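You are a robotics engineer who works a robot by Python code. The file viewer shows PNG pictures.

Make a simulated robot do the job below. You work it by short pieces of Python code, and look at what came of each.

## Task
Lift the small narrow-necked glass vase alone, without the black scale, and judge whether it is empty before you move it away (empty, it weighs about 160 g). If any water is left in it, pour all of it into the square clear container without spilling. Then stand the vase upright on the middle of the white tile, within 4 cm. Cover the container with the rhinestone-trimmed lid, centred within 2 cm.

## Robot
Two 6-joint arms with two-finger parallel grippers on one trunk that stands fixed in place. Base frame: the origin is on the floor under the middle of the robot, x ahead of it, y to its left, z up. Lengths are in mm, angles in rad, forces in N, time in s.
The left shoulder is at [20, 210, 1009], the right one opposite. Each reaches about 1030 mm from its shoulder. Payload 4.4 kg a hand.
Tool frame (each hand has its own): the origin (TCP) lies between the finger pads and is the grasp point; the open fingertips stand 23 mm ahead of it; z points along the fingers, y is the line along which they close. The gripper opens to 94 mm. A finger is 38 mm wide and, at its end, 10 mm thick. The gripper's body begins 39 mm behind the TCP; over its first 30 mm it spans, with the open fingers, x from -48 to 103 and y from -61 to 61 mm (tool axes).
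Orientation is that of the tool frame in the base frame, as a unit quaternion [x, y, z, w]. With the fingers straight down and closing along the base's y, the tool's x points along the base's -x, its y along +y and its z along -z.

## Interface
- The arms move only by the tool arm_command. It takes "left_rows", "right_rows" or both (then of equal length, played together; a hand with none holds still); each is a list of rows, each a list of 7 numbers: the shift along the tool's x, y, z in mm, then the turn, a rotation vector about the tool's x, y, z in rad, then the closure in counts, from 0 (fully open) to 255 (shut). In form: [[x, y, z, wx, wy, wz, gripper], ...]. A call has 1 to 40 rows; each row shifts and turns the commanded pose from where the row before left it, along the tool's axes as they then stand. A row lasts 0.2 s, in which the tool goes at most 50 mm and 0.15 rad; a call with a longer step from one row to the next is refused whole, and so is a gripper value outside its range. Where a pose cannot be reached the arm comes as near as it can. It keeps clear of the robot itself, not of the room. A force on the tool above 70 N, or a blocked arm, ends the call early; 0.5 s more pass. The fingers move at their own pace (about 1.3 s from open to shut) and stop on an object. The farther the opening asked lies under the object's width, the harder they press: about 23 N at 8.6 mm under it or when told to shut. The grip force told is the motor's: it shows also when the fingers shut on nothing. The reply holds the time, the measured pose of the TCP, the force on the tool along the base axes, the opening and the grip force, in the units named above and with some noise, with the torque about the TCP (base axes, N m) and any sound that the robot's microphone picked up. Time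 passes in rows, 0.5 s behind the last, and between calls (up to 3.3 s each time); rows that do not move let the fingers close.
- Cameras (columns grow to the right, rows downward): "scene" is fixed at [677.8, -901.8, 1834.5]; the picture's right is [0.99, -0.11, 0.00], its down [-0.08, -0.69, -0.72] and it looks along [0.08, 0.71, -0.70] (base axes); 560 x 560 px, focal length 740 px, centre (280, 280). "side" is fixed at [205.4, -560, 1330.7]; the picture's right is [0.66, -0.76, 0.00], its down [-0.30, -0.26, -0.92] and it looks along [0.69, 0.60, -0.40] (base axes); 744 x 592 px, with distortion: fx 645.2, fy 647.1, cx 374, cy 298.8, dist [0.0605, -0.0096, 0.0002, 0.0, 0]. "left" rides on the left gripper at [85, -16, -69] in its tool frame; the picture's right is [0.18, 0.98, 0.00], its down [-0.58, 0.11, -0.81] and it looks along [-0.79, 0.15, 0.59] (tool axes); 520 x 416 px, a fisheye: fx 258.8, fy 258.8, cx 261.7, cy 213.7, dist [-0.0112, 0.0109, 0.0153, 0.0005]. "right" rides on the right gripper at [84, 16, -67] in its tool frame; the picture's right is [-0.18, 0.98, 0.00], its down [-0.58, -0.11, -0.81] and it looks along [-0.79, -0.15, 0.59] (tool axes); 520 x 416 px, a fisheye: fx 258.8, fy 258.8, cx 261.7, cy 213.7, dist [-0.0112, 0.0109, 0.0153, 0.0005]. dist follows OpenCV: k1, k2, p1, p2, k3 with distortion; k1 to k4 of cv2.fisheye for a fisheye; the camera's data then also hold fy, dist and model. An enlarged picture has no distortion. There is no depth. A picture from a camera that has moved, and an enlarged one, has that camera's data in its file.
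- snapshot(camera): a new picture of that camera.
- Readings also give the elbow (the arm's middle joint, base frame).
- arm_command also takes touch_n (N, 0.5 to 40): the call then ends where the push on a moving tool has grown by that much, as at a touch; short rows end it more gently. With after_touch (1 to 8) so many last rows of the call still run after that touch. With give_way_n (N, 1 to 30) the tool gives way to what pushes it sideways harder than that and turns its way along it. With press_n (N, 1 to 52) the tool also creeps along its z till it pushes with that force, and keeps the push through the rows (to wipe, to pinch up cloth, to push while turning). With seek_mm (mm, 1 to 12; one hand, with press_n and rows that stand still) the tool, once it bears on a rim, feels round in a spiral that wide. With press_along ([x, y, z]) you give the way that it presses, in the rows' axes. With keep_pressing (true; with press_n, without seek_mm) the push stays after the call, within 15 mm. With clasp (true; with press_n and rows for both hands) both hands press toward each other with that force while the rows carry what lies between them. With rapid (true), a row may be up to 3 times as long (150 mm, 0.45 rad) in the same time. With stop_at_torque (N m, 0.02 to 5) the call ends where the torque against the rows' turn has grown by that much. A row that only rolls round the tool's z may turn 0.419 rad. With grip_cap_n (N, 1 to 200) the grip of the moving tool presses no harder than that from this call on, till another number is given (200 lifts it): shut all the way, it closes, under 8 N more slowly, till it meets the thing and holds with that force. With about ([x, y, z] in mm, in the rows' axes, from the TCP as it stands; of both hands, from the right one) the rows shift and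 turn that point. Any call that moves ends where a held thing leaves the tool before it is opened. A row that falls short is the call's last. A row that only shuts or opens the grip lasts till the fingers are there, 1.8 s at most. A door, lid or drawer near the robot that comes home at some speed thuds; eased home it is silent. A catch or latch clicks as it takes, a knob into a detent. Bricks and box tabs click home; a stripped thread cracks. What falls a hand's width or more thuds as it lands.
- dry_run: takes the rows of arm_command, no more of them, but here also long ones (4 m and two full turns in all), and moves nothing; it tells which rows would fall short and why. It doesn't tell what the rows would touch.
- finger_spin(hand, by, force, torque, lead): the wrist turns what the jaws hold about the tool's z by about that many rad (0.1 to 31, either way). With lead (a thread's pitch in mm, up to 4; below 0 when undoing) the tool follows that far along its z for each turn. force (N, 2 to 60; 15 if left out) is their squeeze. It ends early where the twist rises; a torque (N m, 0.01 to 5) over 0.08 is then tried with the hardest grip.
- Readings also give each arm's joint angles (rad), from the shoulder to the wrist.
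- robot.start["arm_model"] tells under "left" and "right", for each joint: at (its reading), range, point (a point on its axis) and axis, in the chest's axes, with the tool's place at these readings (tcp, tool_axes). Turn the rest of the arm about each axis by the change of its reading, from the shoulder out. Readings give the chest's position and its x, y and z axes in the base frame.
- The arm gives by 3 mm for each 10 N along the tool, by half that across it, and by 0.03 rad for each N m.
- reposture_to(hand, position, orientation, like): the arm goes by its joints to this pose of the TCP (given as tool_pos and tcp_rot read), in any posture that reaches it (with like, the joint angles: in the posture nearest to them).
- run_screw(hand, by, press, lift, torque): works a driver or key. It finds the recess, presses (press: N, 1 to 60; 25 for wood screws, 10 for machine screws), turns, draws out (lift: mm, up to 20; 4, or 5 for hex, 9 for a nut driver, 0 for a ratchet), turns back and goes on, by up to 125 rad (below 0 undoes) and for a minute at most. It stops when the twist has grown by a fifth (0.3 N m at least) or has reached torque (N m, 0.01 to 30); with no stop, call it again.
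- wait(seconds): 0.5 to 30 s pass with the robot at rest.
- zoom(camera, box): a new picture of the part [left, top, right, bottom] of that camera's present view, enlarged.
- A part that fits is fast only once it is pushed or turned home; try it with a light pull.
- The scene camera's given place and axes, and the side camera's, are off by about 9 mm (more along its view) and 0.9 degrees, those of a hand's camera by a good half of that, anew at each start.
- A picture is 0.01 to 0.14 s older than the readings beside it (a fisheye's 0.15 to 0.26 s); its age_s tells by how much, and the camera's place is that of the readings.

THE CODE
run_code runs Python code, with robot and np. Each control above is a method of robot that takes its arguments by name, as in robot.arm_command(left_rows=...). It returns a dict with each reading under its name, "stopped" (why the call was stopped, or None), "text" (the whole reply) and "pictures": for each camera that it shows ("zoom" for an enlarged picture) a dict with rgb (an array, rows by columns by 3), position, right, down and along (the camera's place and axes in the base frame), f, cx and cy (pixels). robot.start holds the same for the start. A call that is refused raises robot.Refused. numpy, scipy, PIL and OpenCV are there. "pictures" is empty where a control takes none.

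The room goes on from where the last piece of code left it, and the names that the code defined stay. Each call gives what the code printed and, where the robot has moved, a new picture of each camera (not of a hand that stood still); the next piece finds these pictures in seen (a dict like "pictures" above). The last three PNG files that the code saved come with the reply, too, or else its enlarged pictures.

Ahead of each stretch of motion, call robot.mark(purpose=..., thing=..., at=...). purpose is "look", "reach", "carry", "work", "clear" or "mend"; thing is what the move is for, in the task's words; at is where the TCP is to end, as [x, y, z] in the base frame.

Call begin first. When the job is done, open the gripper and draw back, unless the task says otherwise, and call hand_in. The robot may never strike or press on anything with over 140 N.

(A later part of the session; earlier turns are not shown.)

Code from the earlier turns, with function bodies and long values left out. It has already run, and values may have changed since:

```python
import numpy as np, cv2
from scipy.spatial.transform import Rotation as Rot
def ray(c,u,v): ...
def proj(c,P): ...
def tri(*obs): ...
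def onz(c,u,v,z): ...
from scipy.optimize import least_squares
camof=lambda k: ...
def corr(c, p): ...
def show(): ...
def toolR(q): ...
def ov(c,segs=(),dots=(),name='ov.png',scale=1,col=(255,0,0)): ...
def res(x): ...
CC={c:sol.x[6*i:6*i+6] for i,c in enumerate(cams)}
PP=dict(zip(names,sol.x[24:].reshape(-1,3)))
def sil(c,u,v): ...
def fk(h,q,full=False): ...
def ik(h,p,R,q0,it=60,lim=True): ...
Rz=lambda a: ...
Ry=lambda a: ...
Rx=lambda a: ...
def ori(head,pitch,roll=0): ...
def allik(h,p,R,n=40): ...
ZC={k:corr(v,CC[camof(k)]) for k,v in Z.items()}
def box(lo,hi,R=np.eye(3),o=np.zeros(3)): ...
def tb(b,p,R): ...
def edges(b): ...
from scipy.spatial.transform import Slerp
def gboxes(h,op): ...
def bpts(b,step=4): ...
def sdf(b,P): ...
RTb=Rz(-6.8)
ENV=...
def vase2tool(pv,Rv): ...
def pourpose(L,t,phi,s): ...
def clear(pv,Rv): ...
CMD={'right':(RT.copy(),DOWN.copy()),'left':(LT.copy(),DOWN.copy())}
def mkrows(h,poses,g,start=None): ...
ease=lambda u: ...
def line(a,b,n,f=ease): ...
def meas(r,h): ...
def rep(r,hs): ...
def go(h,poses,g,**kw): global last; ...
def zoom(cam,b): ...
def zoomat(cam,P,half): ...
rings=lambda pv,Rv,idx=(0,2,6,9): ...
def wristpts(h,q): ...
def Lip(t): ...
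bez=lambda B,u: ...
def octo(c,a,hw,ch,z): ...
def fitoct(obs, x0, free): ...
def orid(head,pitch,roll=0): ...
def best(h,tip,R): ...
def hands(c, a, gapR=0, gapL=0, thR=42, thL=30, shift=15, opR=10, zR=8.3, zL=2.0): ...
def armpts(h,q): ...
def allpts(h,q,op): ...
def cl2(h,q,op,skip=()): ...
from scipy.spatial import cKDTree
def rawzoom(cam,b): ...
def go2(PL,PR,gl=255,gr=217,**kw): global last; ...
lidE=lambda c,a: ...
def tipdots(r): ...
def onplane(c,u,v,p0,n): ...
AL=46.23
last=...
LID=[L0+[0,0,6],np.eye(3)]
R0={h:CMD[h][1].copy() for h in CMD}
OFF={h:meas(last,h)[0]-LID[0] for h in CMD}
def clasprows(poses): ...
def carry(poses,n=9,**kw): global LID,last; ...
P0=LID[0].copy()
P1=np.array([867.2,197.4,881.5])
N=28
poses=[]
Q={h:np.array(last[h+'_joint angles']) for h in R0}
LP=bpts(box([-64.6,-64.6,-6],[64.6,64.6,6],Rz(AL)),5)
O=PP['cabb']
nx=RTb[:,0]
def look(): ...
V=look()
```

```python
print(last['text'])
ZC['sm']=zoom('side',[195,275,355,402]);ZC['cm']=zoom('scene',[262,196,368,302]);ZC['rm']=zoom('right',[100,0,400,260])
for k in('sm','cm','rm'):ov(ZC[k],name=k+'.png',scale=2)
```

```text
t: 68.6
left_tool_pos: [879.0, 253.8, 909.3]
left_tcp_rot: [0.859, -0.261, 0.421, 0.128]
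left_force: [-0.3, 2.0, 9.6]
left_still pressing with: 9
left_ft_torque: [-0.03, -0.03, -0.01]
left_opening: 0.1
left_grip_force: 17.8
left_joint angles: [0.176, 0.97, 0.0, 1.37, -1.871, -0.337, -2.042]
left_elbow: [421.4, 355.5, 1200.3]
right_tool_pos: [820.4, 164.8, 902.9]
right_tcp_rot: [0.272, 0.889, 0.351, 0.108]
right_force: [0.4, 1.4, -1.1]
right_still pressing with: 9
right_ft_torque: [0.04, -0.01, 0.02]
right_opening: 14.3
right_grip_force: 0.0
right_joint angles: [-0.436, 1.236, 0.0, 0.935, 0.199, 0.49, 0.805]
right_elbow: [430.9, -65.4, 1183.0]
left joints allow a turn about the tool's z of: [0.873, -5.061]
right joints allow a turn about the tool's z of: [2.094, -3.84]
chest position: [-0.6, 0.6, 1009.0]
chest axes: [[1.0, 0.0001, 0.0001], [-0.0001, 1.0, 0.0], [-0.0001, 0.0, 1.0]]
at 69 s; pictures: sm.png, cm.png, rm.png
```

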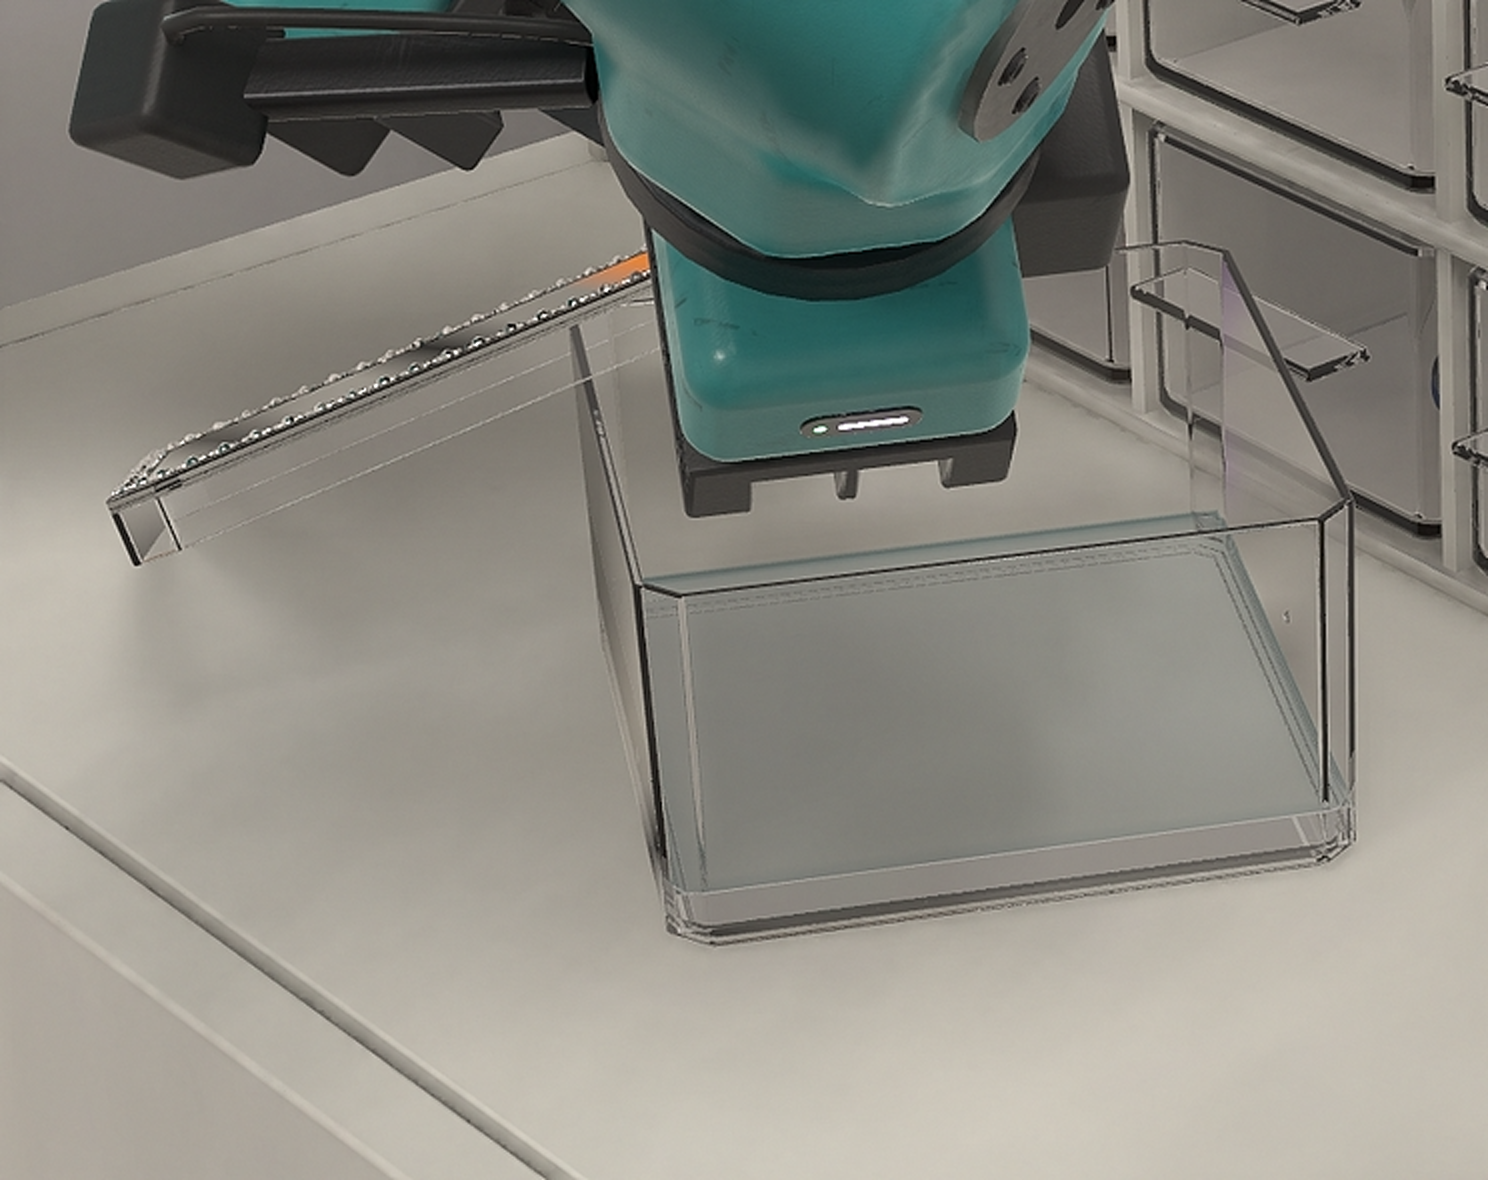

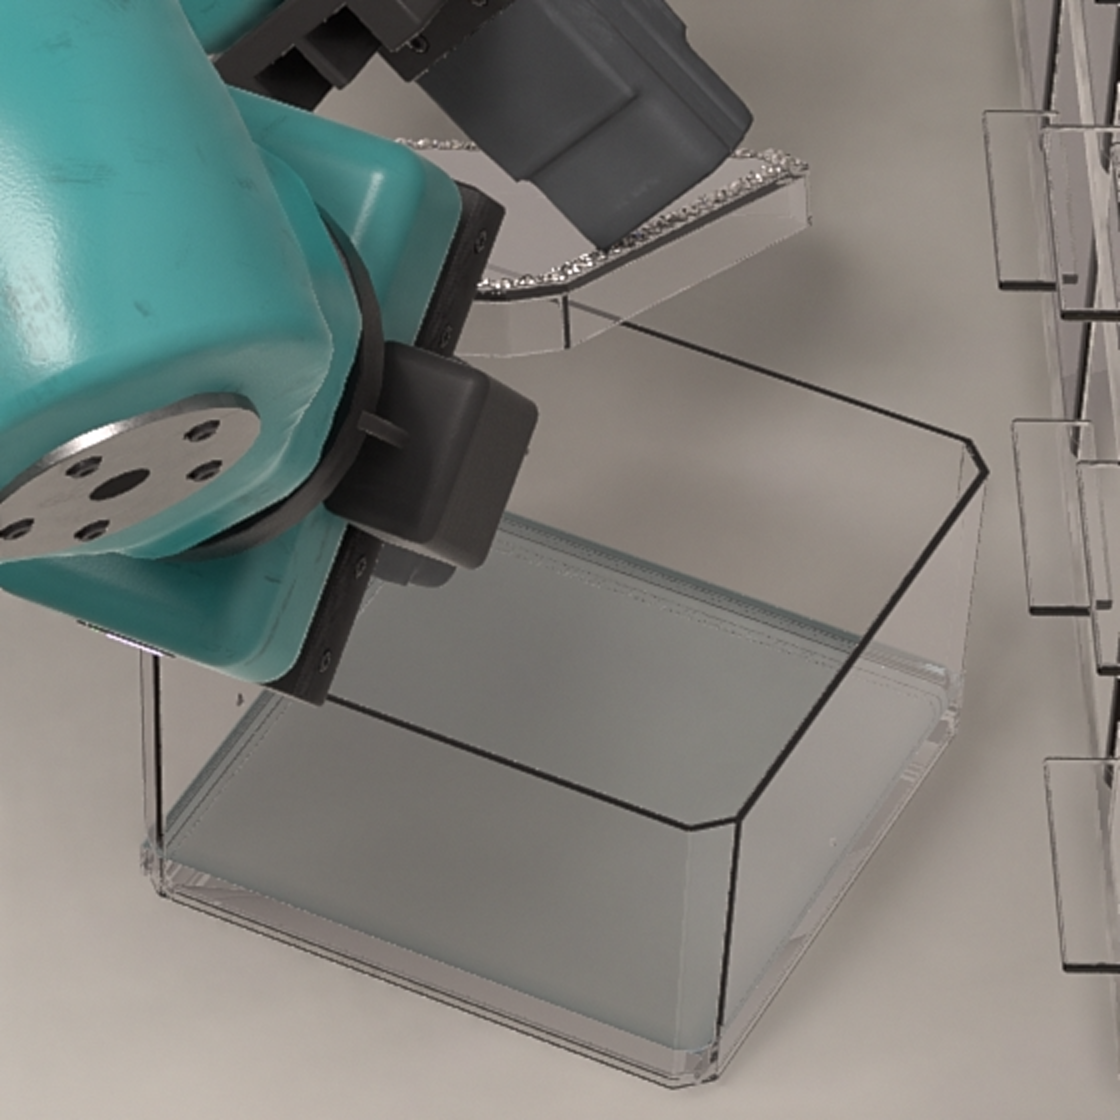

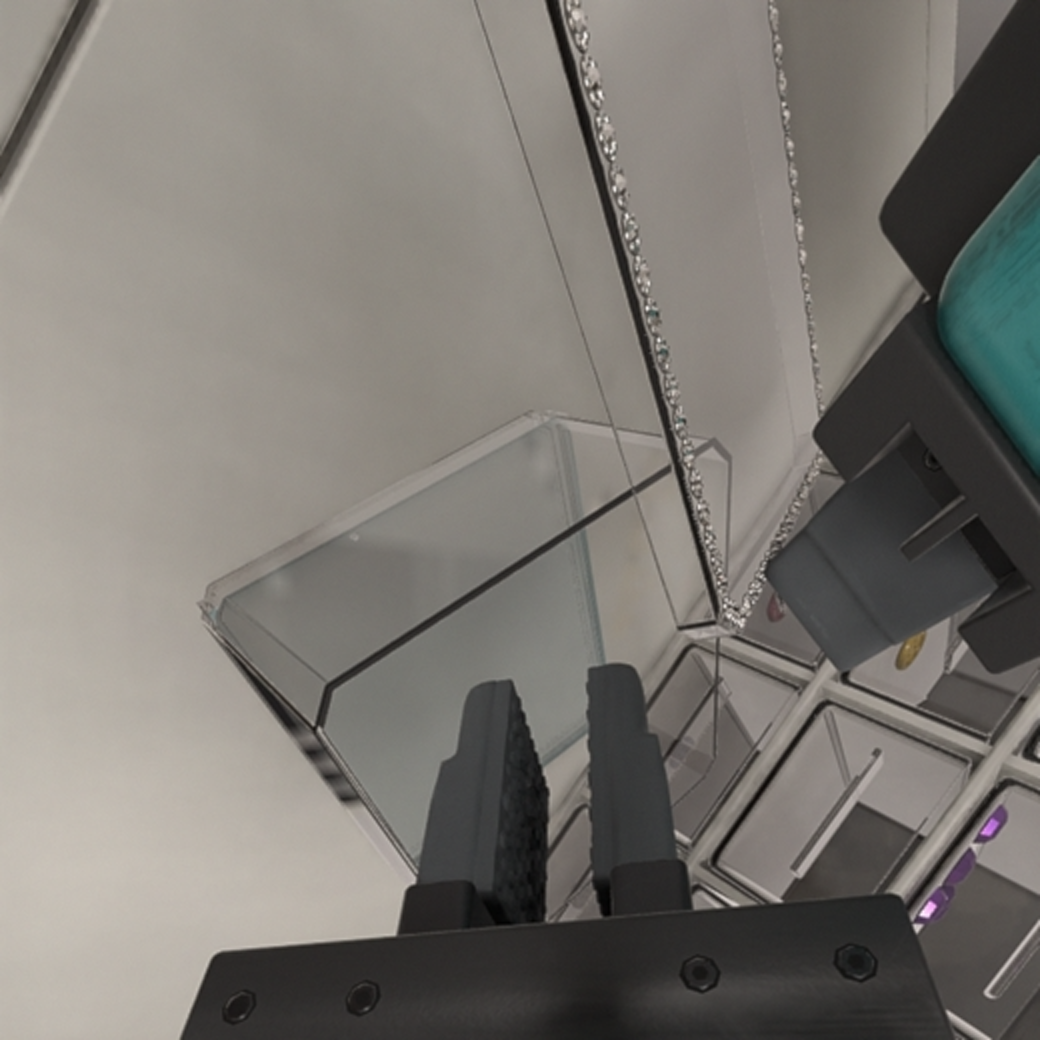

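```python
LV=lambda top:octo([0,0],0,64.6,8.55,12.0 if top else 0)[:8]
# vertex order: 0,1 corner l3; 2,3 corner l0; 4,5 corner l1; 6,7 corner l2
def fitlid(obs,x0):
    def f(x):
        R=Rot.from_rotvec(x[3:]).as_matrix();return np.concatenate([(proj(c,x[:3]+R@LV(t)[i])[0]-[u/2,v/2]) for c,u,v,i,t in obs])
    s=least_squares(f,x0,loss='soft_l1',f_scale=2,x_scale=[1,1,1,.01,.01,.01]);return s.x,s.fun.reshape(-1,2).round(1)
ob=[(ZC['cm'],565,286,5,1),(ZC['cm'],568,348,5,0),(ZC['cm'],497,356,4,0),(ZC['cm'],808,169,6,1),(ZC['cm'],809,225,6,0),
(ZC['sm'],108,502,2,1),(ZC['sm'],135,566,2,0),(ZC['sm'],181,550,3,0),(ZC['rm'],678,629,4,0),(ZC['rm'],722,619,4,1),(ZC['rm'],688,640,5,0),
(V['l'],48,727,6,1),(V['l'],30,741,7,1)]
x,e=fitlid(ob,[845,320,850,-.3,0,.9]);print(x,e.tolist())
pLid,RLid=x[:3],Rot.from_rotvec(x[3:]).as_matrix();print(RLid,np.degrees(np.arccos(RLid[2,2])));print(LV(0)@RLid.T+pLid)
oc=[(ZC['cm'],u/2,v/2,1) for u,v in[(690,831),(741,822),(989,471),(969,437)]]+[(ZC['sm'],u/2,v/2,1) for u,v in[(636,585),(680,597),(1325,519),(1353,501),(1229,251),(1186,240)]]+[(ZC['rm'],u/2,v/2,1) for u,v in[(326,683),(315,730),(712,437),(732,457)]]
XC2,e=fitoct(oc,[865,180,55.9,61.5,6.85,869,802],[0,1,2,5]);print(XC2,e)
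print('container rim in lid frame\n',(octo(XC2,XC2[2],61.5,6.85,XC2[5])-pLid)@RLid)
p,R=meas(last,'left');print('finger',[(p+R@[-19,y,23]-pLid)@RLid for y in(-10,10)])
```

```text
[846.139 290.349 839.667  -0.461   0.215   0.964] [[0.1, 0.2], [0.4, 0.1], [5.9, 0.1], [-0.2, -0.8], [0.7, 0.4], [-1.0, 1.2], [-1.1, 0.0], [-2.5, 0.3], [-0.2, 0.5], [-0.5, 1.9], [4.1, -0.1], [0.1, -1.1], [1.7, 0.8]]
[[ 0.558 -0.829 -0.027]
 [ 0.739  0.483  0.469]
 [-0.376 -0.282  0.883]] 28.019810330380253
[[835.747 365.188 799.593]
 [823.884 362.996 800.4  ]
 [761.277 280.111 842.554]
 [763.59  269.66  848.176]
 [856.531 215.511 879.742]
 [868.394 217.702 878.934]
 [931.001 300.587 836.781]
 [928.688 311.039 831.158]]
[863.346 175.649  55.695  61.5     6.85  868.95  802.   ] 3.3758139056628806
container rim in lid frame
 [[ -31.727  -29.808   10.148]
 [ -38.373  -22.785    9.558]
 [-139.534  -15.325  -31.154]
 [-145.568  -21.414  -35.666]
 [-140.689 -126.026  -66.956]
 [-134.043 -133.05   -66.366]
 [ -32.883 -140.509  -25.654]
 [ -26.849 -134.42   -21.142]
 [ -31.727  -29.808   10.148]]
finger [array([-14.318, -63.172,  19.656]), array([-32.821, -61.974,  12.159])]
at 69 s; pictures: none, as the robot has not moved
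```

```python
for h in('left','right'):
    c=robot.snapshot(camera=h)['pictures'][h];p,R=meas(last,h);print(h,R.T@(c['position']-p))
C2=np.array([XC2[0],XC2[1],869.]);A2=XC2[2]
ENV['cont']=box([-61.5,-61.5,-68],[61.5,61.5,0],Rz(A2),C2);ENV['lid']=box([-64.6,-64.6,0],[64.6,64.6,13.5],RLid,pLid)
ENV['table']=box([-21,-800,-800],[350,0,0],RTb,PP['topL'])
DG=(64.6*2-8.55)/np.sqrt(2)
Rlt=Rz(-45)@ori(0,0,-90);plt_=Rz(-45)@np.array([-DG-4,0,6.2])   # tool in the lid's frame
pP,RP=pLid+RLid@plt_,RLid@Rlt;print(pP,RP)
for h in CMD: CMD[h]=meas(last,h)
p0,Rl0=CMD['left'];pPre=pP-48*RP[:,2]
B=np.array([p0,p0+[0,0,80],pPre+[-65,-10,115],pPre]);s=Slerp([0,1],Rot.from_matrix([Rl0,RP]));N=28
U=np.arange(1,N+1)/N
PL=[(bez(B,ease(u)),s(ease(np.clip((u-.1)/.9,0,1))).as_matrix()) for u in U]
gL=[255]*8+[135]*(N-8)
p1,Rr0=CMD['right'];pEnd=np.array([610,-130,1200.])
B=np.array([p1,p1+[-40,-55,70],pEnd+[50,90,-90],pEnd]);s=Slerp([0,1],Rot.from_matrix([Rr0,ori(20,52,-90)]))
PR=[(bez(B,ease(u)),s(ease(u)).as_matrix()) for u in U]
Q={h:np.array(last[h+'_joint angles']) for h in CMD}
for a,b,g in zip(PL+[(pP,RP)],PR+[PR[-1]],gL+[135]):
    Q['left'],e1=ik('left',*a,Q['left']);Q['right'],e2=ik('right',*b,Q['right']);op=94*(1-g/255)
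    print(a[0].round(),Q['left'][3:],cl2('left',Q['left'],op),Q['right'][4:],cl2('right',Q['right'],14)[0],cKDTree(allpts('left',Q['left'],op)).query(allpts('right',Q['right'],14))[0].min().round())
rl=np.array(mkrows('left',PL,gL));print(np.linalg.norm(rl[:,3:6],axis=1).max())
print(robot.dry_run(left_rows=rl.tolist(),right_rows=mkrows('right',PR,217))['text'])
```

```text
left [ 85.823 -16.481 -70.14 ]
right [ 84.86   14.67  -68.032]
[758.344 277.068 851.106] [[-0.191 -0.027  0.981]
 [ 0.864  0.469  0.181]
 [-0.465  0.883 -0.067]]
[879. 254. 910.] [ 1.369 -1.87  -0.336 -2.041] [(-1, 'lid'), (12, 'cont')] [0.196 0.488 0.808] (6, 'cont') 43.0
[879. 254. 913.] [ 1.369 -1.88  -0.337 -2.03 ] [(2, 'lid'), (15, 'cont')] [0.189 0.48  0.82 ] (9, 'cont') 45.0
[878. 254. 917.] [ 1.371 -1.89  -0.338 -2.018] [(5, 'lid'), (19, 'cont')] [0.177 0.467 0.838] (12, 'cont') 48.0
[877. 254. 922.] [ 1.381 -1.87  -0.34  -2.022] [(10, 'lid'), (24, 'cont')] [0.161 0.449 0.864] (18, 'cont') 51.0
[874. 254. 927.] [ 1.402 -1.805 -0.344 -2.05 ] [(15, 'lid'), (30, 'cont')] [0.139 0.427 0.898] (25, 'cont') 56.0
[870. 254. 933.] [ 1.434 -1.699 -0.351 -2.101] [(20, 'lid'), (36, 'cont')] [0.111 0.402 0.941] (33, 'cont') 61.0
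[864. 254. 939.] [ 1.475 -1.562 -0.365 -2.166] [(26, 'lid'), (42, 'cont')] [0.075 0.375 0.994] (43, 'cont') 68.0
[856. 254. 945.] [ 1.523 -1.407 -0.389 -2.234] [(31, 'lid'), (47, 'cont')] [0.029 0.347 1.057] (58, 'cont') 76.0
[845. 255. 950.] [ 1.575 -1.249 -0.424 -2.296] [(40, 'lid'), (49, 'cont')] [-0.029  0.318  1.135] (75, 'cont') 86.0
[833. 255. 954.] [ 1.632 -1.095 -0.472 -2.342] [(44, 'lid'), (49, 'cont')] [-0.1    0.291  1.227] (96, 'cont') 92.0
[819. 255. 956.] [ 1.692 -0.953 -0.534 -2.369] [(45, 'lid'), (50, 'cont')] [-0.187  0.265  1.335] (119, 'cont') 101.0
[803. 256. 958.] [ 1.753 -0.824 -0.607 -2.377] [(44, 'lid'), (54, 'cont')] [-0.29   0.244  1.459] (144, 'cont') 113.0
[787. 257. 957.] [ 1.815 -0.709 -0.689 -2.364] [(43, 'lid'), (60, 'cont')] [-0.402  0.229  1.591] (163, 'stamp') 129.0
[771. 257. 955.] [ 1.875 -0.606 -0.779 -2.334] [(44, 'lid'), (66, 'cont')] [-0.51   0.223  1.719] (176, 'stamp') 148.0
[755. 258. 951.] [ 1.929 -0.513 -0.873 -2.288] [(46, 'lid'), (72, 'cont')] [-0.599  0.227  1.826] (193, 'stamp') 169.0
[741. 259. 946.] [ 1.977 -0.427 -0.966 -2.229] [(48, 'lid'), (78, 'cont')] [-0.66   0.24   1.905] (213, 'stamp') 191.0
[728. 260. 939.] [ 2.016 -0.347 -1.056 -2.159] [(49, 'lid'), (83, 'cont')] [-0.694  0.261  1.958] (226, 'neck') 211.0
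[717. 261. 931.] [ 2.043 -0.27  -1.138 -2.08 ] [(46, 'lid'), (88, 'cont')] [-0.709  0.287  1.991] (225, 'neck') 224.0
[709. 262. 921.] [ 2.06  -0.197 -1.209 -1.994] [(40, 'lid'), (82, 'table')] [-0.713  0.316  2.011] (227, 'neck') 236.0
[704. 263. 911.] [ 2.065 -0.128 -1.266 -1.907] [(36, 'lid'), (74, 'table')] [-0.71   0.345  2.024] (231, 'neck') 246.0
[701. 264. 901.] [ 2.06  -0.062 -1.309 -1.819] [(34, 'lid'), (65, 'table')] [-0.704  0.375  2.032] (236, 'neck') 255.0
[700. 265. 891.] [ 2.047 -0.001 -1.337 -1.736] [(35, 'lid'), (53, 'table')] [-0.698  0.403  2.038] (242, 'neck') 262.0
[701. 266. 881.] [ 2.028  0.053 -1.353 -1.661] [(34, 'lid'), (43, 'table')] [-0.692  0.428  2.042] (249, 'neck') 267.0
[703. 267. 873.] [ 2.005  0.1   -1.36  -1.596] [(32, 'lid'), (33, 'table')] [-0.688  0.451  2.046] (254, 'neck') 273.0
[706. 267. 865.] [ 1.983  0.138 -1.359 -1.543] [(25, 'table'), (30, 'lid')] [-0.684  0.469  2.049] (259, 'neck') 277.0
[709. 268. 859.] [ 1.965  0.166 -1.356 -1.504] [(19, 'table'), (28, 'lid')] [-0.682  0.482  2.052] (263, 'neck') 280.0
[711. 268. 856.] [ 1.952  0.184 -1.352 -1.48 ] [(15, 'table'), (28, 'lid')] [-0.68   0.491  2.053] (265, 'neck') 282.0
[711. 268. 854.] [ 1.947  0.19  -1.351 -1.472] [(14, 'table'), (28, 'lid')] [-0.68   0.494  2.054] (266, 'neck') 283.0
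[758. 277. 851.] [ 1.797  0.18  -1.238 -1.489] [(2, 'table'), (15, 'lid')] [-0.68   0.494  2.054] (266, 'neck') 289.0
0.14520562600698947
every row is in reach
at 69 s; pictures: scene, side
```

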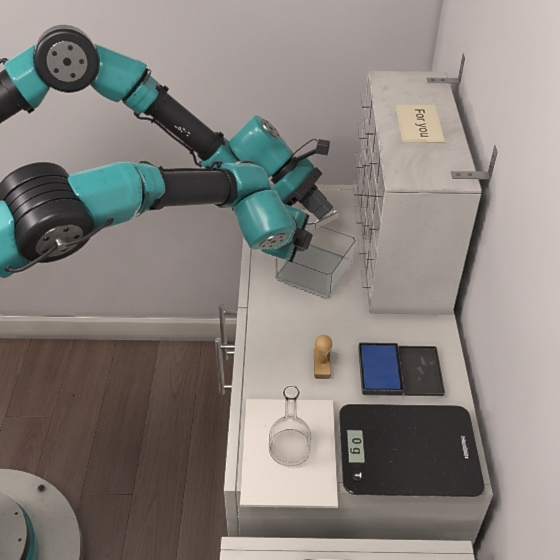

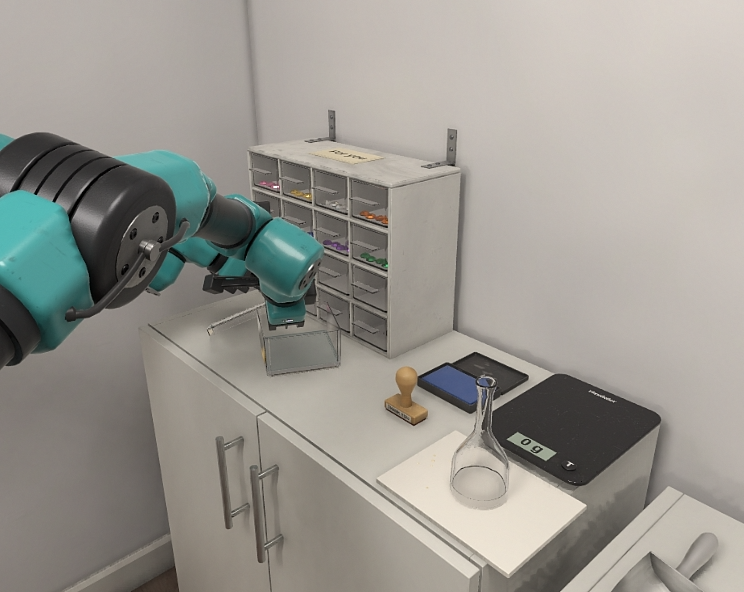

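```python
s=Slerp([0,1],Rot.from_matrix([Rr0,ori(25,64,-90)]))
PR=[(bez(B,ease(u)),s(ease(u)).as_matrix()) for u in U]
CMD['left']=(p0-[0,0,2.5],Rl0)
PL[0]=(PL[0][0]+[0,0,1.5],PL[0][1]);PL[1]=(PL[1][0]+[0,0,1.5],PL[1][1])
t=robot.dry_run(left_rows=mkrows('left',PL,gL),right_rows=mkrows('right',PR,217))['text'];assert 'every row' in t
robot.mark(purpose='mend',thing='rhinestone-trimmed lid',at=pP.tolist())
go2(PL,PR,gL,[217]*8+[0]*(N-8))
dd=np.vstack([LV(0),LV(1)])@RLid.T+pLid;dd=np.vstack([dd,octo(C2,A2,61.5,6.85,869)])
ZC['sm']=zoom('side',[195,275,355,402]);ZC['cm']=zoom('scene',[252,186,368,302]);ZC['lm']=zoom('left',[150,0,400,250])
for k,sc in(('sm',1.5),('cm',2),('lm',2)):ov(ZC[k],dots=dd,name=k+'.png',scale=sc)
```

```text
t 74.4 stopped None ["left joints allow a turn about the tool's z of: [1.396, -4.363]", "right joints allow a turn about the tool's z of: [1.222, -4.712]"]
left [709.8 268.1 852.9] err [-1.448 -0.268 -1.411] [ 0.005  0.003 -0.007] F [0.4, 0.4, 0.7] T [0.0, 0.04, -0.01] open 43.9 0.0 q [0.01, 0.97, 0.0, 1.951, 0.182, -1.347, -1.475]
right [ 608.4 -130.3 1200.9] err [-1.6 -0.3  0.9] [-0.001  0.002  0.002] F [-0.4, 1.1, -0.1] T [0.02, 0.0, 0.0] open 93.8 0.1 q [-0.426, 0.311, 0.0, 1.763, -0.415, 0.789, 1.74]
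at 74 s; pictures: scene, right, left, side, sm.png, cm.png, lm.png
```

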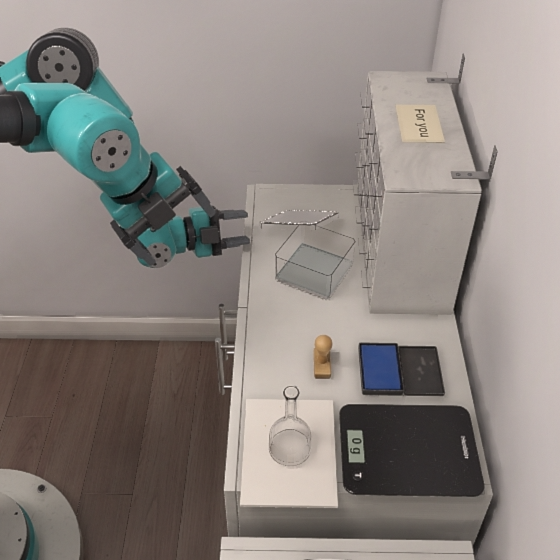

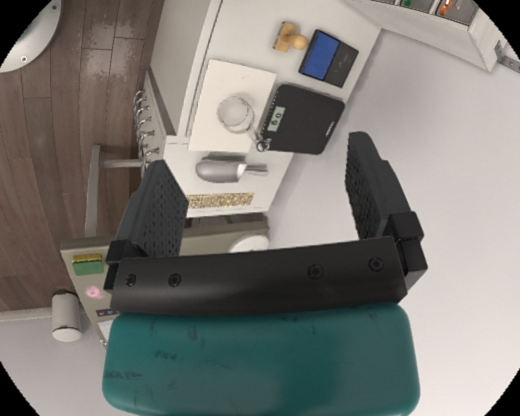

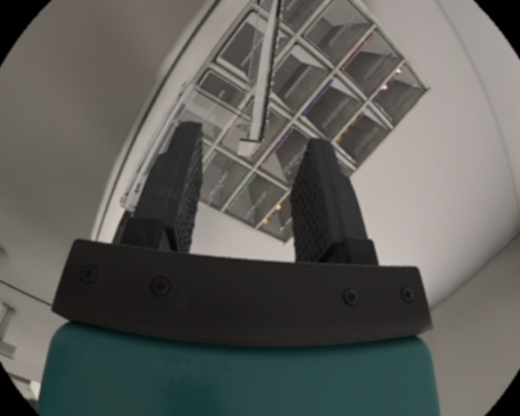

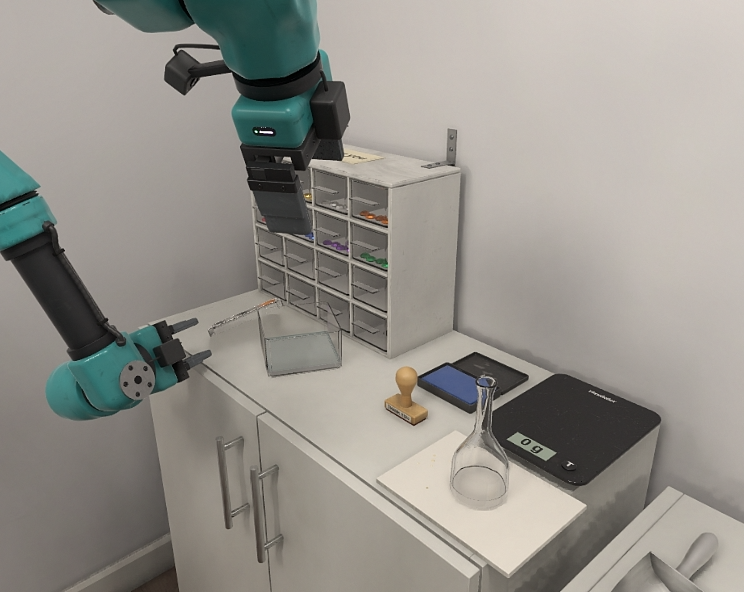

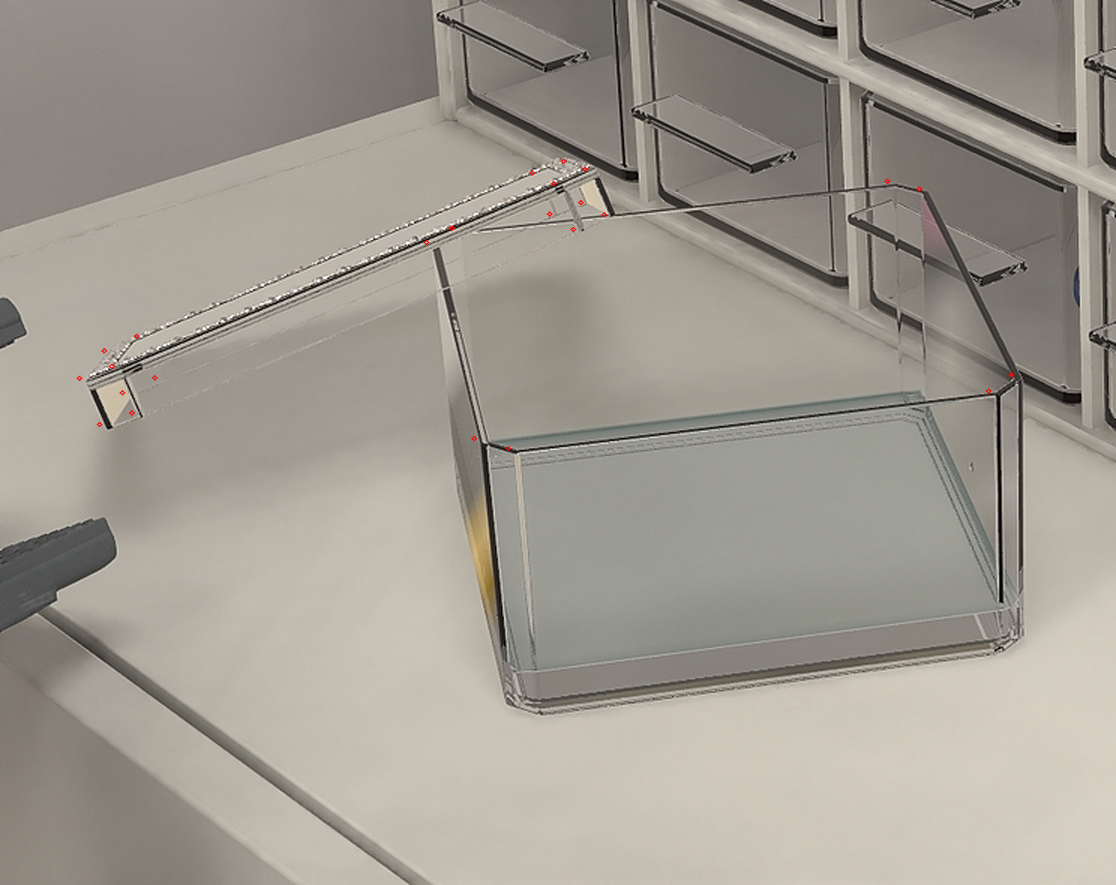

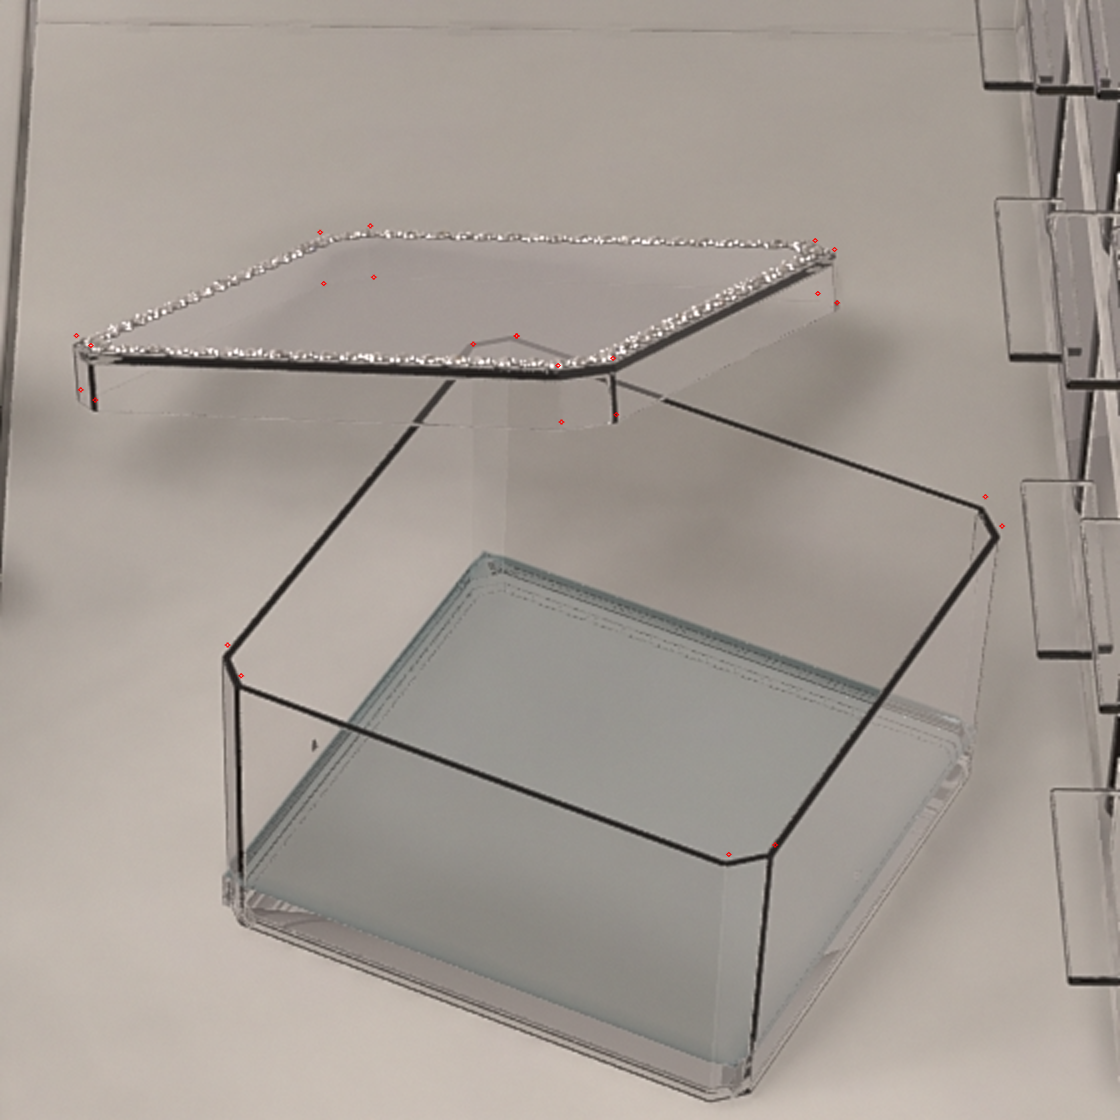

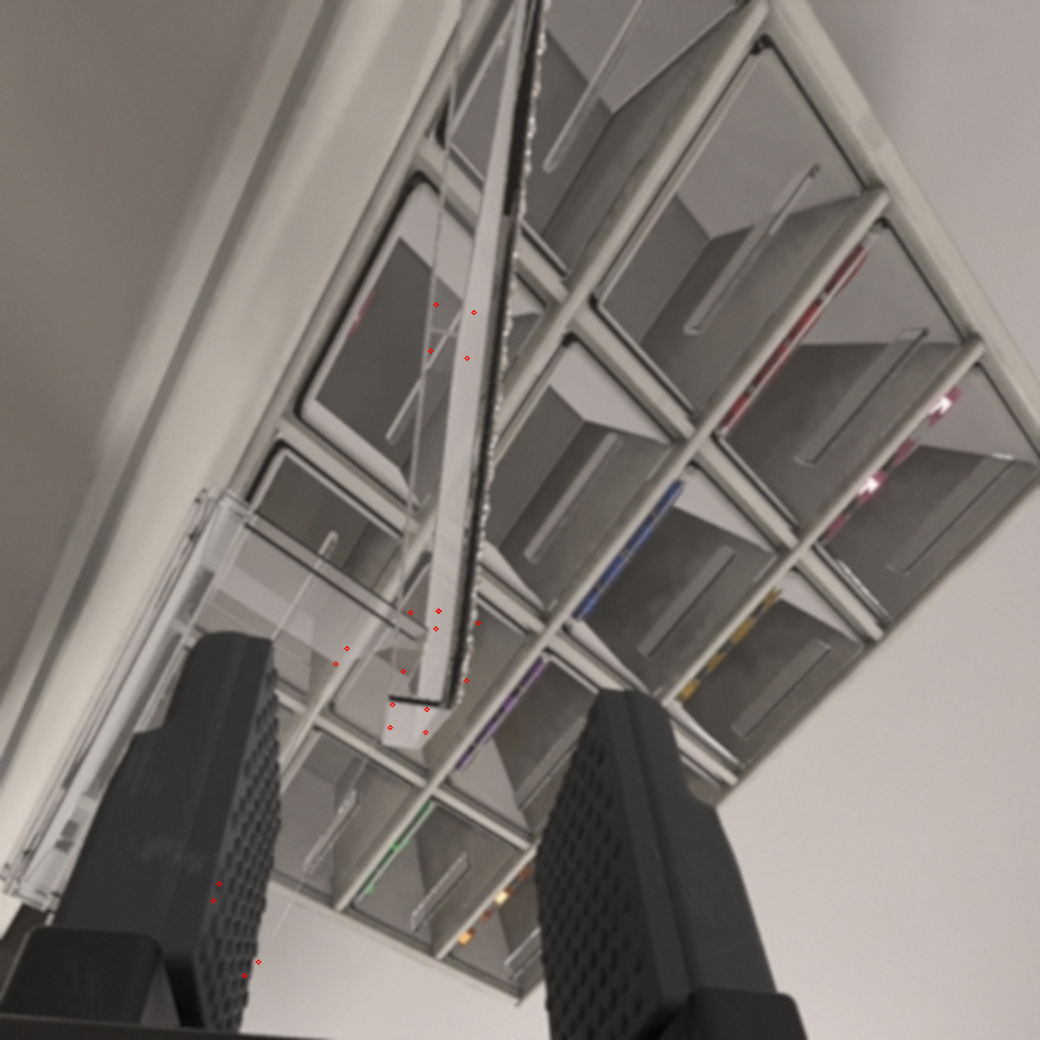

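```python
k=2/1.5
ob=[(ZC['cm'],612,366,5,1),(ZC['cm'],616,423,5,0),(ZC['cm'],833,255,6,1),(ZC['cm'],836,309,6,0),(ZC['cm'],73,346,2,1),(ZC['cm'],77,399,2,0),(ZC['cm'],93,411,3,0),
(ZC['sm'],87*k,382*k,2,1),(ZC['sm'],107*k,429*k,2,0),(ZC['sm'],141*k,417*k,3,0),(ZC['sm'],582*k,232*k,4,0),(ZC['sm'],614*k,216*k,5,0),(ZC['sm'],596*k,170*k,5,1)]
x,e=fitlid(ob,x);print(x,e.tolist());pLid,RLid=x[:3],Rot.from_rotvec(x[3:]).as_matrix()
oc=[(ZC['cm'],u/2,v/2,1) for u,v in[(223,656),(236,687),(725,865),(773,856),(999,537),(982,506),(515,337)]]+[(ZC['sm'],u/1.5,v/1.5,1) for u,v in[(482,443),(516,452),(998,394),(1020,380),(927,192),(895,184)]]
XC2,e=fitoct(oc[:6]+oc[7:],XC2,[0,1,2,3,4,5]);print(XC2,e)
C2=np.array([XC2[0],XC2[1],XC2[5]]);A2=XC2[2]
ENV['cont']=box([-61.5,-61.5,-68],[61.5,61.5,0],Rz(A2),C2);ENV['lid']=box([-64.6,-64.6,0],[64.6,64.6,13.5],RLid,pLid)
pP=pLid+RLid@Rz(-45)@np.array([-DG-2,0,6.2+3.5]);RP=RLid@Rz(-45)@ori(0,1.5,-90)
print(pP,cl2('left',ik('left',pP,RP,last['left_joint angles'])[0],44))
P=line(CMD['left'],(pP,RP),7)
r=go('left',P+[P[-1]],[135]*3+[150,165,175,175,175])
if not r['stopped'] and np.linalg.norm(r['left_force'])<3:
    go('left',[P[-1]]*2,255)
zoom('side',[175,275,355,417]);zoom('scene',[232,176,368,312]);zoom('left',[150,0,400,250]);
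```

```text
[845.128 286.112 840.897  -0.461   0.21    0.969] [[0.1, 0.6], [-0.1, 0.4], [-0.1, 0.1], [-0.2, -0.2], [0.2, 0.1], [0.5, 0.8], [-0.1, -0.0], [0.3, -0.1], [0.5, -0.6], [-0.4, -0.3], [0.4, -0.6], [-0.4, 0.0], [-1.3, 0.3]]
[861.942 171.488  55.747  61.451   6.825 869.898 802.   ] 1.087685896127681
[759.216 274.377 855.002] [(4, 'table'), (12, 'lid')]
t 76.2 stopped None ["left joints allow a turn about the tool's z of: [1.396, -4.363]"]
left [758.4 274.1 853.5] err [-0.816 -0.277 -1.502] [ 0.003  0.001 -0.002] F [-0.1, 0.7, -0.7] T [0.03, 0.0, 0.01] open 29.7 0.0 q [0.017, 0.997, 0.0, 1.801, 0.187, -1.208, -1.497]
t 77.2 stopped None ["left joints allow a turn about the tool's z of: [1.396, -4.363]"]
left [758.5 274.2 853.7] err [-0.716 -0.177 -1.302] [-0.    -0.003 -0.001] F [0.2, -0.2, 1.5] T [-0.12, -0.16, 0.03] open 14.2 22.6 q [0.017, 0.997, 0.0, 1.799, 0.187, -1.213, -1.494]
at 77 s; pictures: scene, left, side, 146_zoom.png, 147_zoom.png, 148_zoom.png
```

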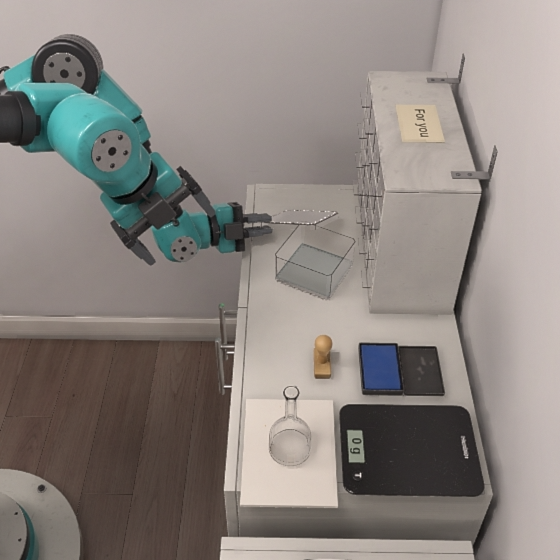

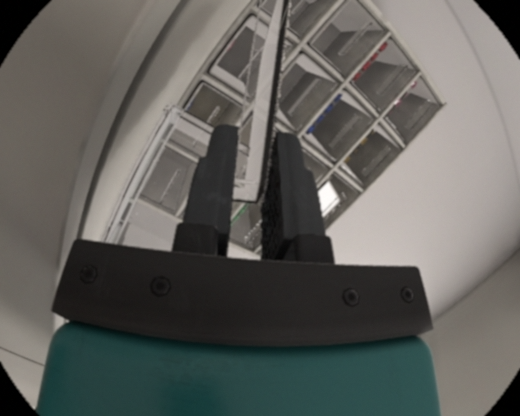

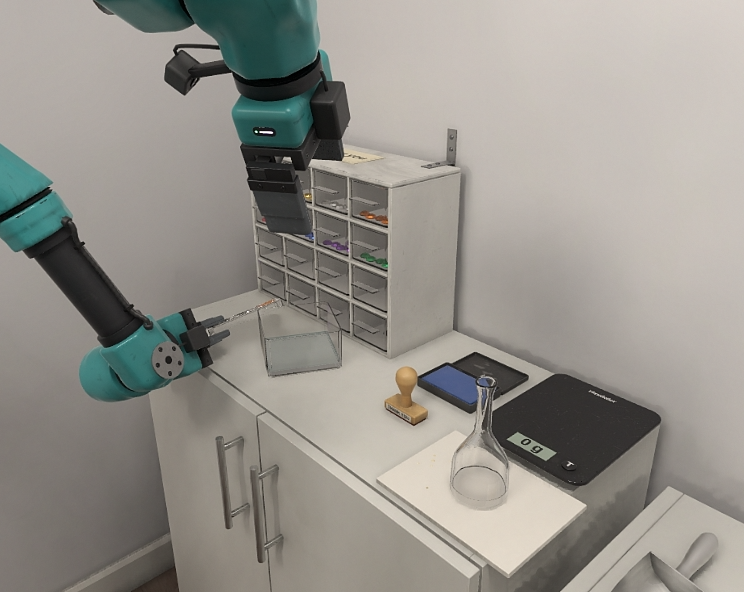

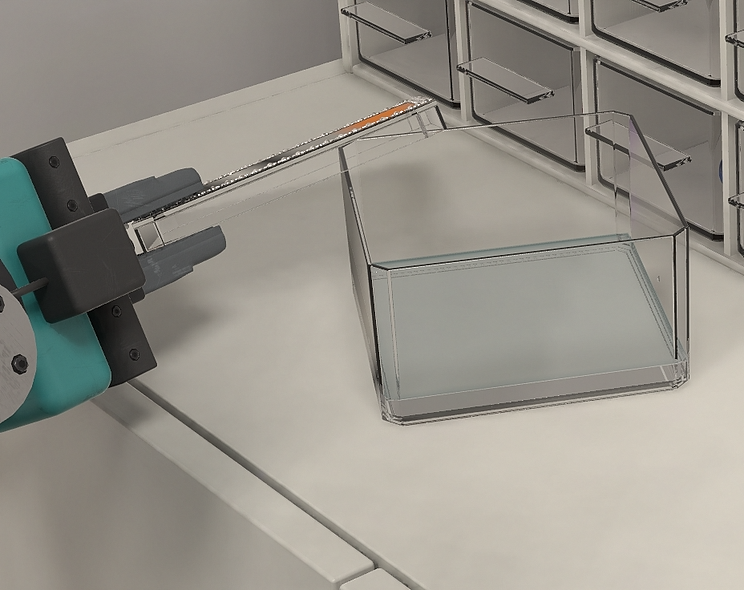

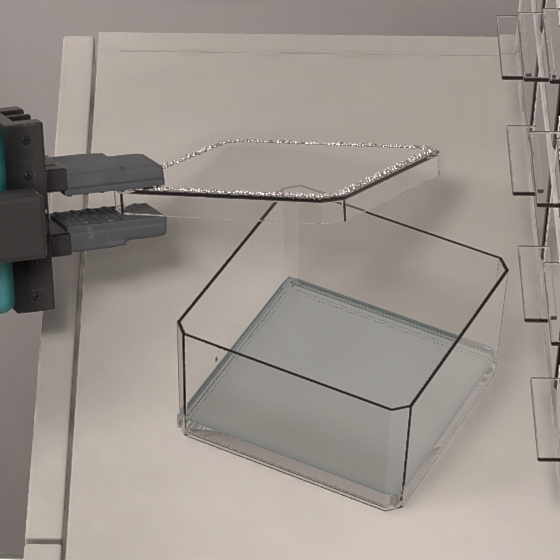

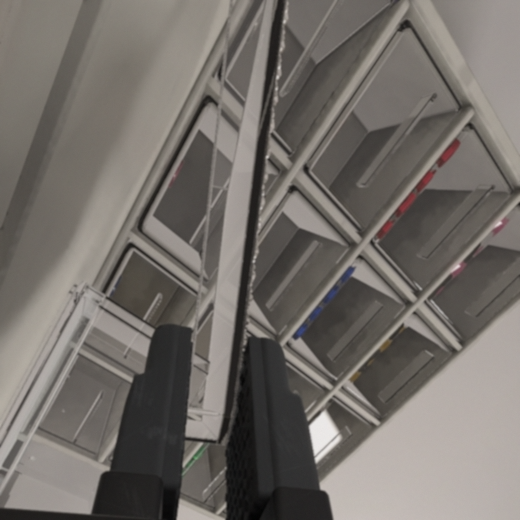

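```python
Rlt=Rz(-45)@ori(0,0,-90);plt_=Rz(-45)@np.array([-DG-2.5,0,6.5])
def lid2tool(p,R): return p+R@plt_,R@Rlt
def tool2lid(p,R):
    Rl=R@Rlt.T;return p-Rl@plt_,Rl
def lidpose(fwd,dz,pit=8.2,lat=0):
    A=Rz(A2-45);return C2+A@[fwd,lat,dz],A@Ry(pit)@Rz(45)
a=tool2lid(*CMD['left']);b=lidpose(2,20)
B=np.array([a[0],a[0]+[0,6,62],b[0]+[-5,45,22],b[0]]);s=Slerp([0,1],Rot.from_matrix([a[1],b[1]]));N=20
LPo=np.vstack([np.linspace(LV(0)[i],LV(0)[(i+1)%8],40) for i in range(8)])
RIM=np.vstack([np.linspace(*octo(C2,A2,61.5,6.85,C2[2])[i:i+2],60) for i in range(8)])
P=[];q=np.array(last['left_joint angles'])
for u in np.arange(1,N+1)/N:
    p,R=bez(B,ease(u)),s(ease(np.clip((u-.08)/.72,0,1))).as_matrix();P.append(lid2tool(p,R));q,e=ik('left',*P[-1],q);A=LPo@R.T+p
    print(p.round(),cKDTree(RIM).query(A)[0].min().round(1),sdf(ENV['cont'],A).min().round(1),sdf(ENV['cab'],A).min().round(1),A[:,2].min().round(),q[3:],cl2('left',q,13,('lid',)))
```

```text
[845. 287. 843.] 2.2 2.2 32.7 803.0 [ 1.8    0.19  -1.206 -1.496] [(5, 'table'), (48, 'cont')]
[845. 287. 847.] 5.8 5.8 32.7 807.0 [ 1.802  0.192 -1.201 -1.499] [(8, 'table'), (48, 'cont')]
[846. 287. 852.] 10.1 10.1 32.6 813.0 [ 1.805  0.198 -1.192 -1.514] [(14, 'table'), (48, 'cont')]
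[846. 286. 859.] 14.8 14.8 32.2 822.0 [ 1.808  0.206 -1.179 -1.542] [(21, 'table'), (48, 'cont')]
[846. 284. 867.] 19.4 19.4 31.5 832.0 [ 1.809  0.219 -1.164 -1.581] [(29, 'table'), (46, 'cont')]
[847. 280. 875.] 23.3 23.3 30.3 843.0 [ 1.809  0.235 -1.148 -1.63 ] [(37, 'table'), (44, 'cont')]
[848. 275. 882.] 26.3 26.3 28.7 854.0 [ 1.806  0.255 -1.131 -1.686] [(42, 'cont'), (46, 'table')]
[849. 267. 888.] 28.3 28.3 26.5 864.0 [ 1.801  0.279 -1.115 -1.747] [(40, 'cont'), (53, 'table')]
[851. 259. 893.] 29.1 29.1 24.0 873.0 [ 1.793  0.305 -1.101 -1.811] [(38, 'cont'), (59, 'table')]
[853. 248. 897.] 28.8 28.8 21.2 881.0 [ 1.783  0.334 -1.089 -1.876] [(36, 'cont'), (65, 'table')]
[855. 237. 900.] 27.6 27.6 18.1 888.0 [ 1.771  0.362 -1.079 -1.938] [(34, 'cont'), (68, 'table')]
[856. 226. 901.] 25.6 25.6 15.1 889.0 [ 1.758  0.39  -1.072 -1.996] [(32, 'cont'), (71, 'table')]
[858. 215. 901.] 23.1 23.1 12.2 889.0 [ 1.744  0.415 -1.067 -2.045] [(31, 'cont'), (72, 'table')]
[860. 204. 900.] 20.2 20.2 9.5 888.0 [ 1.731  0.437 -1.065 -2.085] [(29, 'cont'), (72, 'table')]
[861. 195. 898.] 17.2 17.2 7.1 886.0 [ 1.719  0.455 -1.066 -2.112] [(26, 'cont'), (71, 'table')]
[862. 187. 896.] 14.3 14.3 5.1 884.0 [ 1.709  0.467 -1.068 -2.124] [(24, 'cont'), (69, 'table')]
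[863. 180. 894.] 12.1 11.6 3.5 881.0 [ 1.701  0.476 -1.07  -2.127] [(22, 'cont'), (67, 'table')]
[863. 176. 892.] 10.2 9.6 2.4 880.0 [ 1.695  0.482 -1.073 -2.129] [(20, 'cont'), (65, 'table')]
[864. 173. 890.] 9.2 8.3 1.7 878.0 [ 1.691  0.486 -1.074 -2.13 ] [(19, 'cont'), (63, 'table')]
[864. 172. 890.] 8.9 7.8 1.5 878.0 [ 1.69   0.487 -1.075 -2.13 ] [(18, 'cont'), (63, 'table')]
at 77 s; pictures: none, as the robot has not moved
```

```python
robot.mark(purpose='carry',thing='rhinestone-trimmed lid',at=lid2tool(*lidpose(0,1.5))[0].tolist())
go('left',P,255)
def look2():
    return {'c':zoom('scene',[266,206,364,304]),'s':zoom('side',[238,281,362,380])}
def show2(V,lid=None):
    p,R=lid or tool2lid(*CMD['left']);dd=np.vstack([np.vstack([LV(0),LV(1)])@R.T+p])
    ov(V['c'],dots=dd,name='a.png',scale=2);ov(V['s'],dots=dd,name='b.png',scale=2)
V=look2();show2(V)
```

```text
t 81.4 stopped None ["left joints allow a turn about the tool's z of: [0.873, -5.061]"]
left [777.  155.2 904.6] err [-2.427 -0.626 -4.256] [ 0.001  0.006 -0.005] F [-0.1, 0.4, -0.4] T [0.0, 0.07, 0.01] open 14.2 23.0 q [-0.199, 0.981, 0.0, 1.698, 0.48, -1.077, -2.126]
at 81 s; pictures: scene, left, side, a.png, b.png
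```

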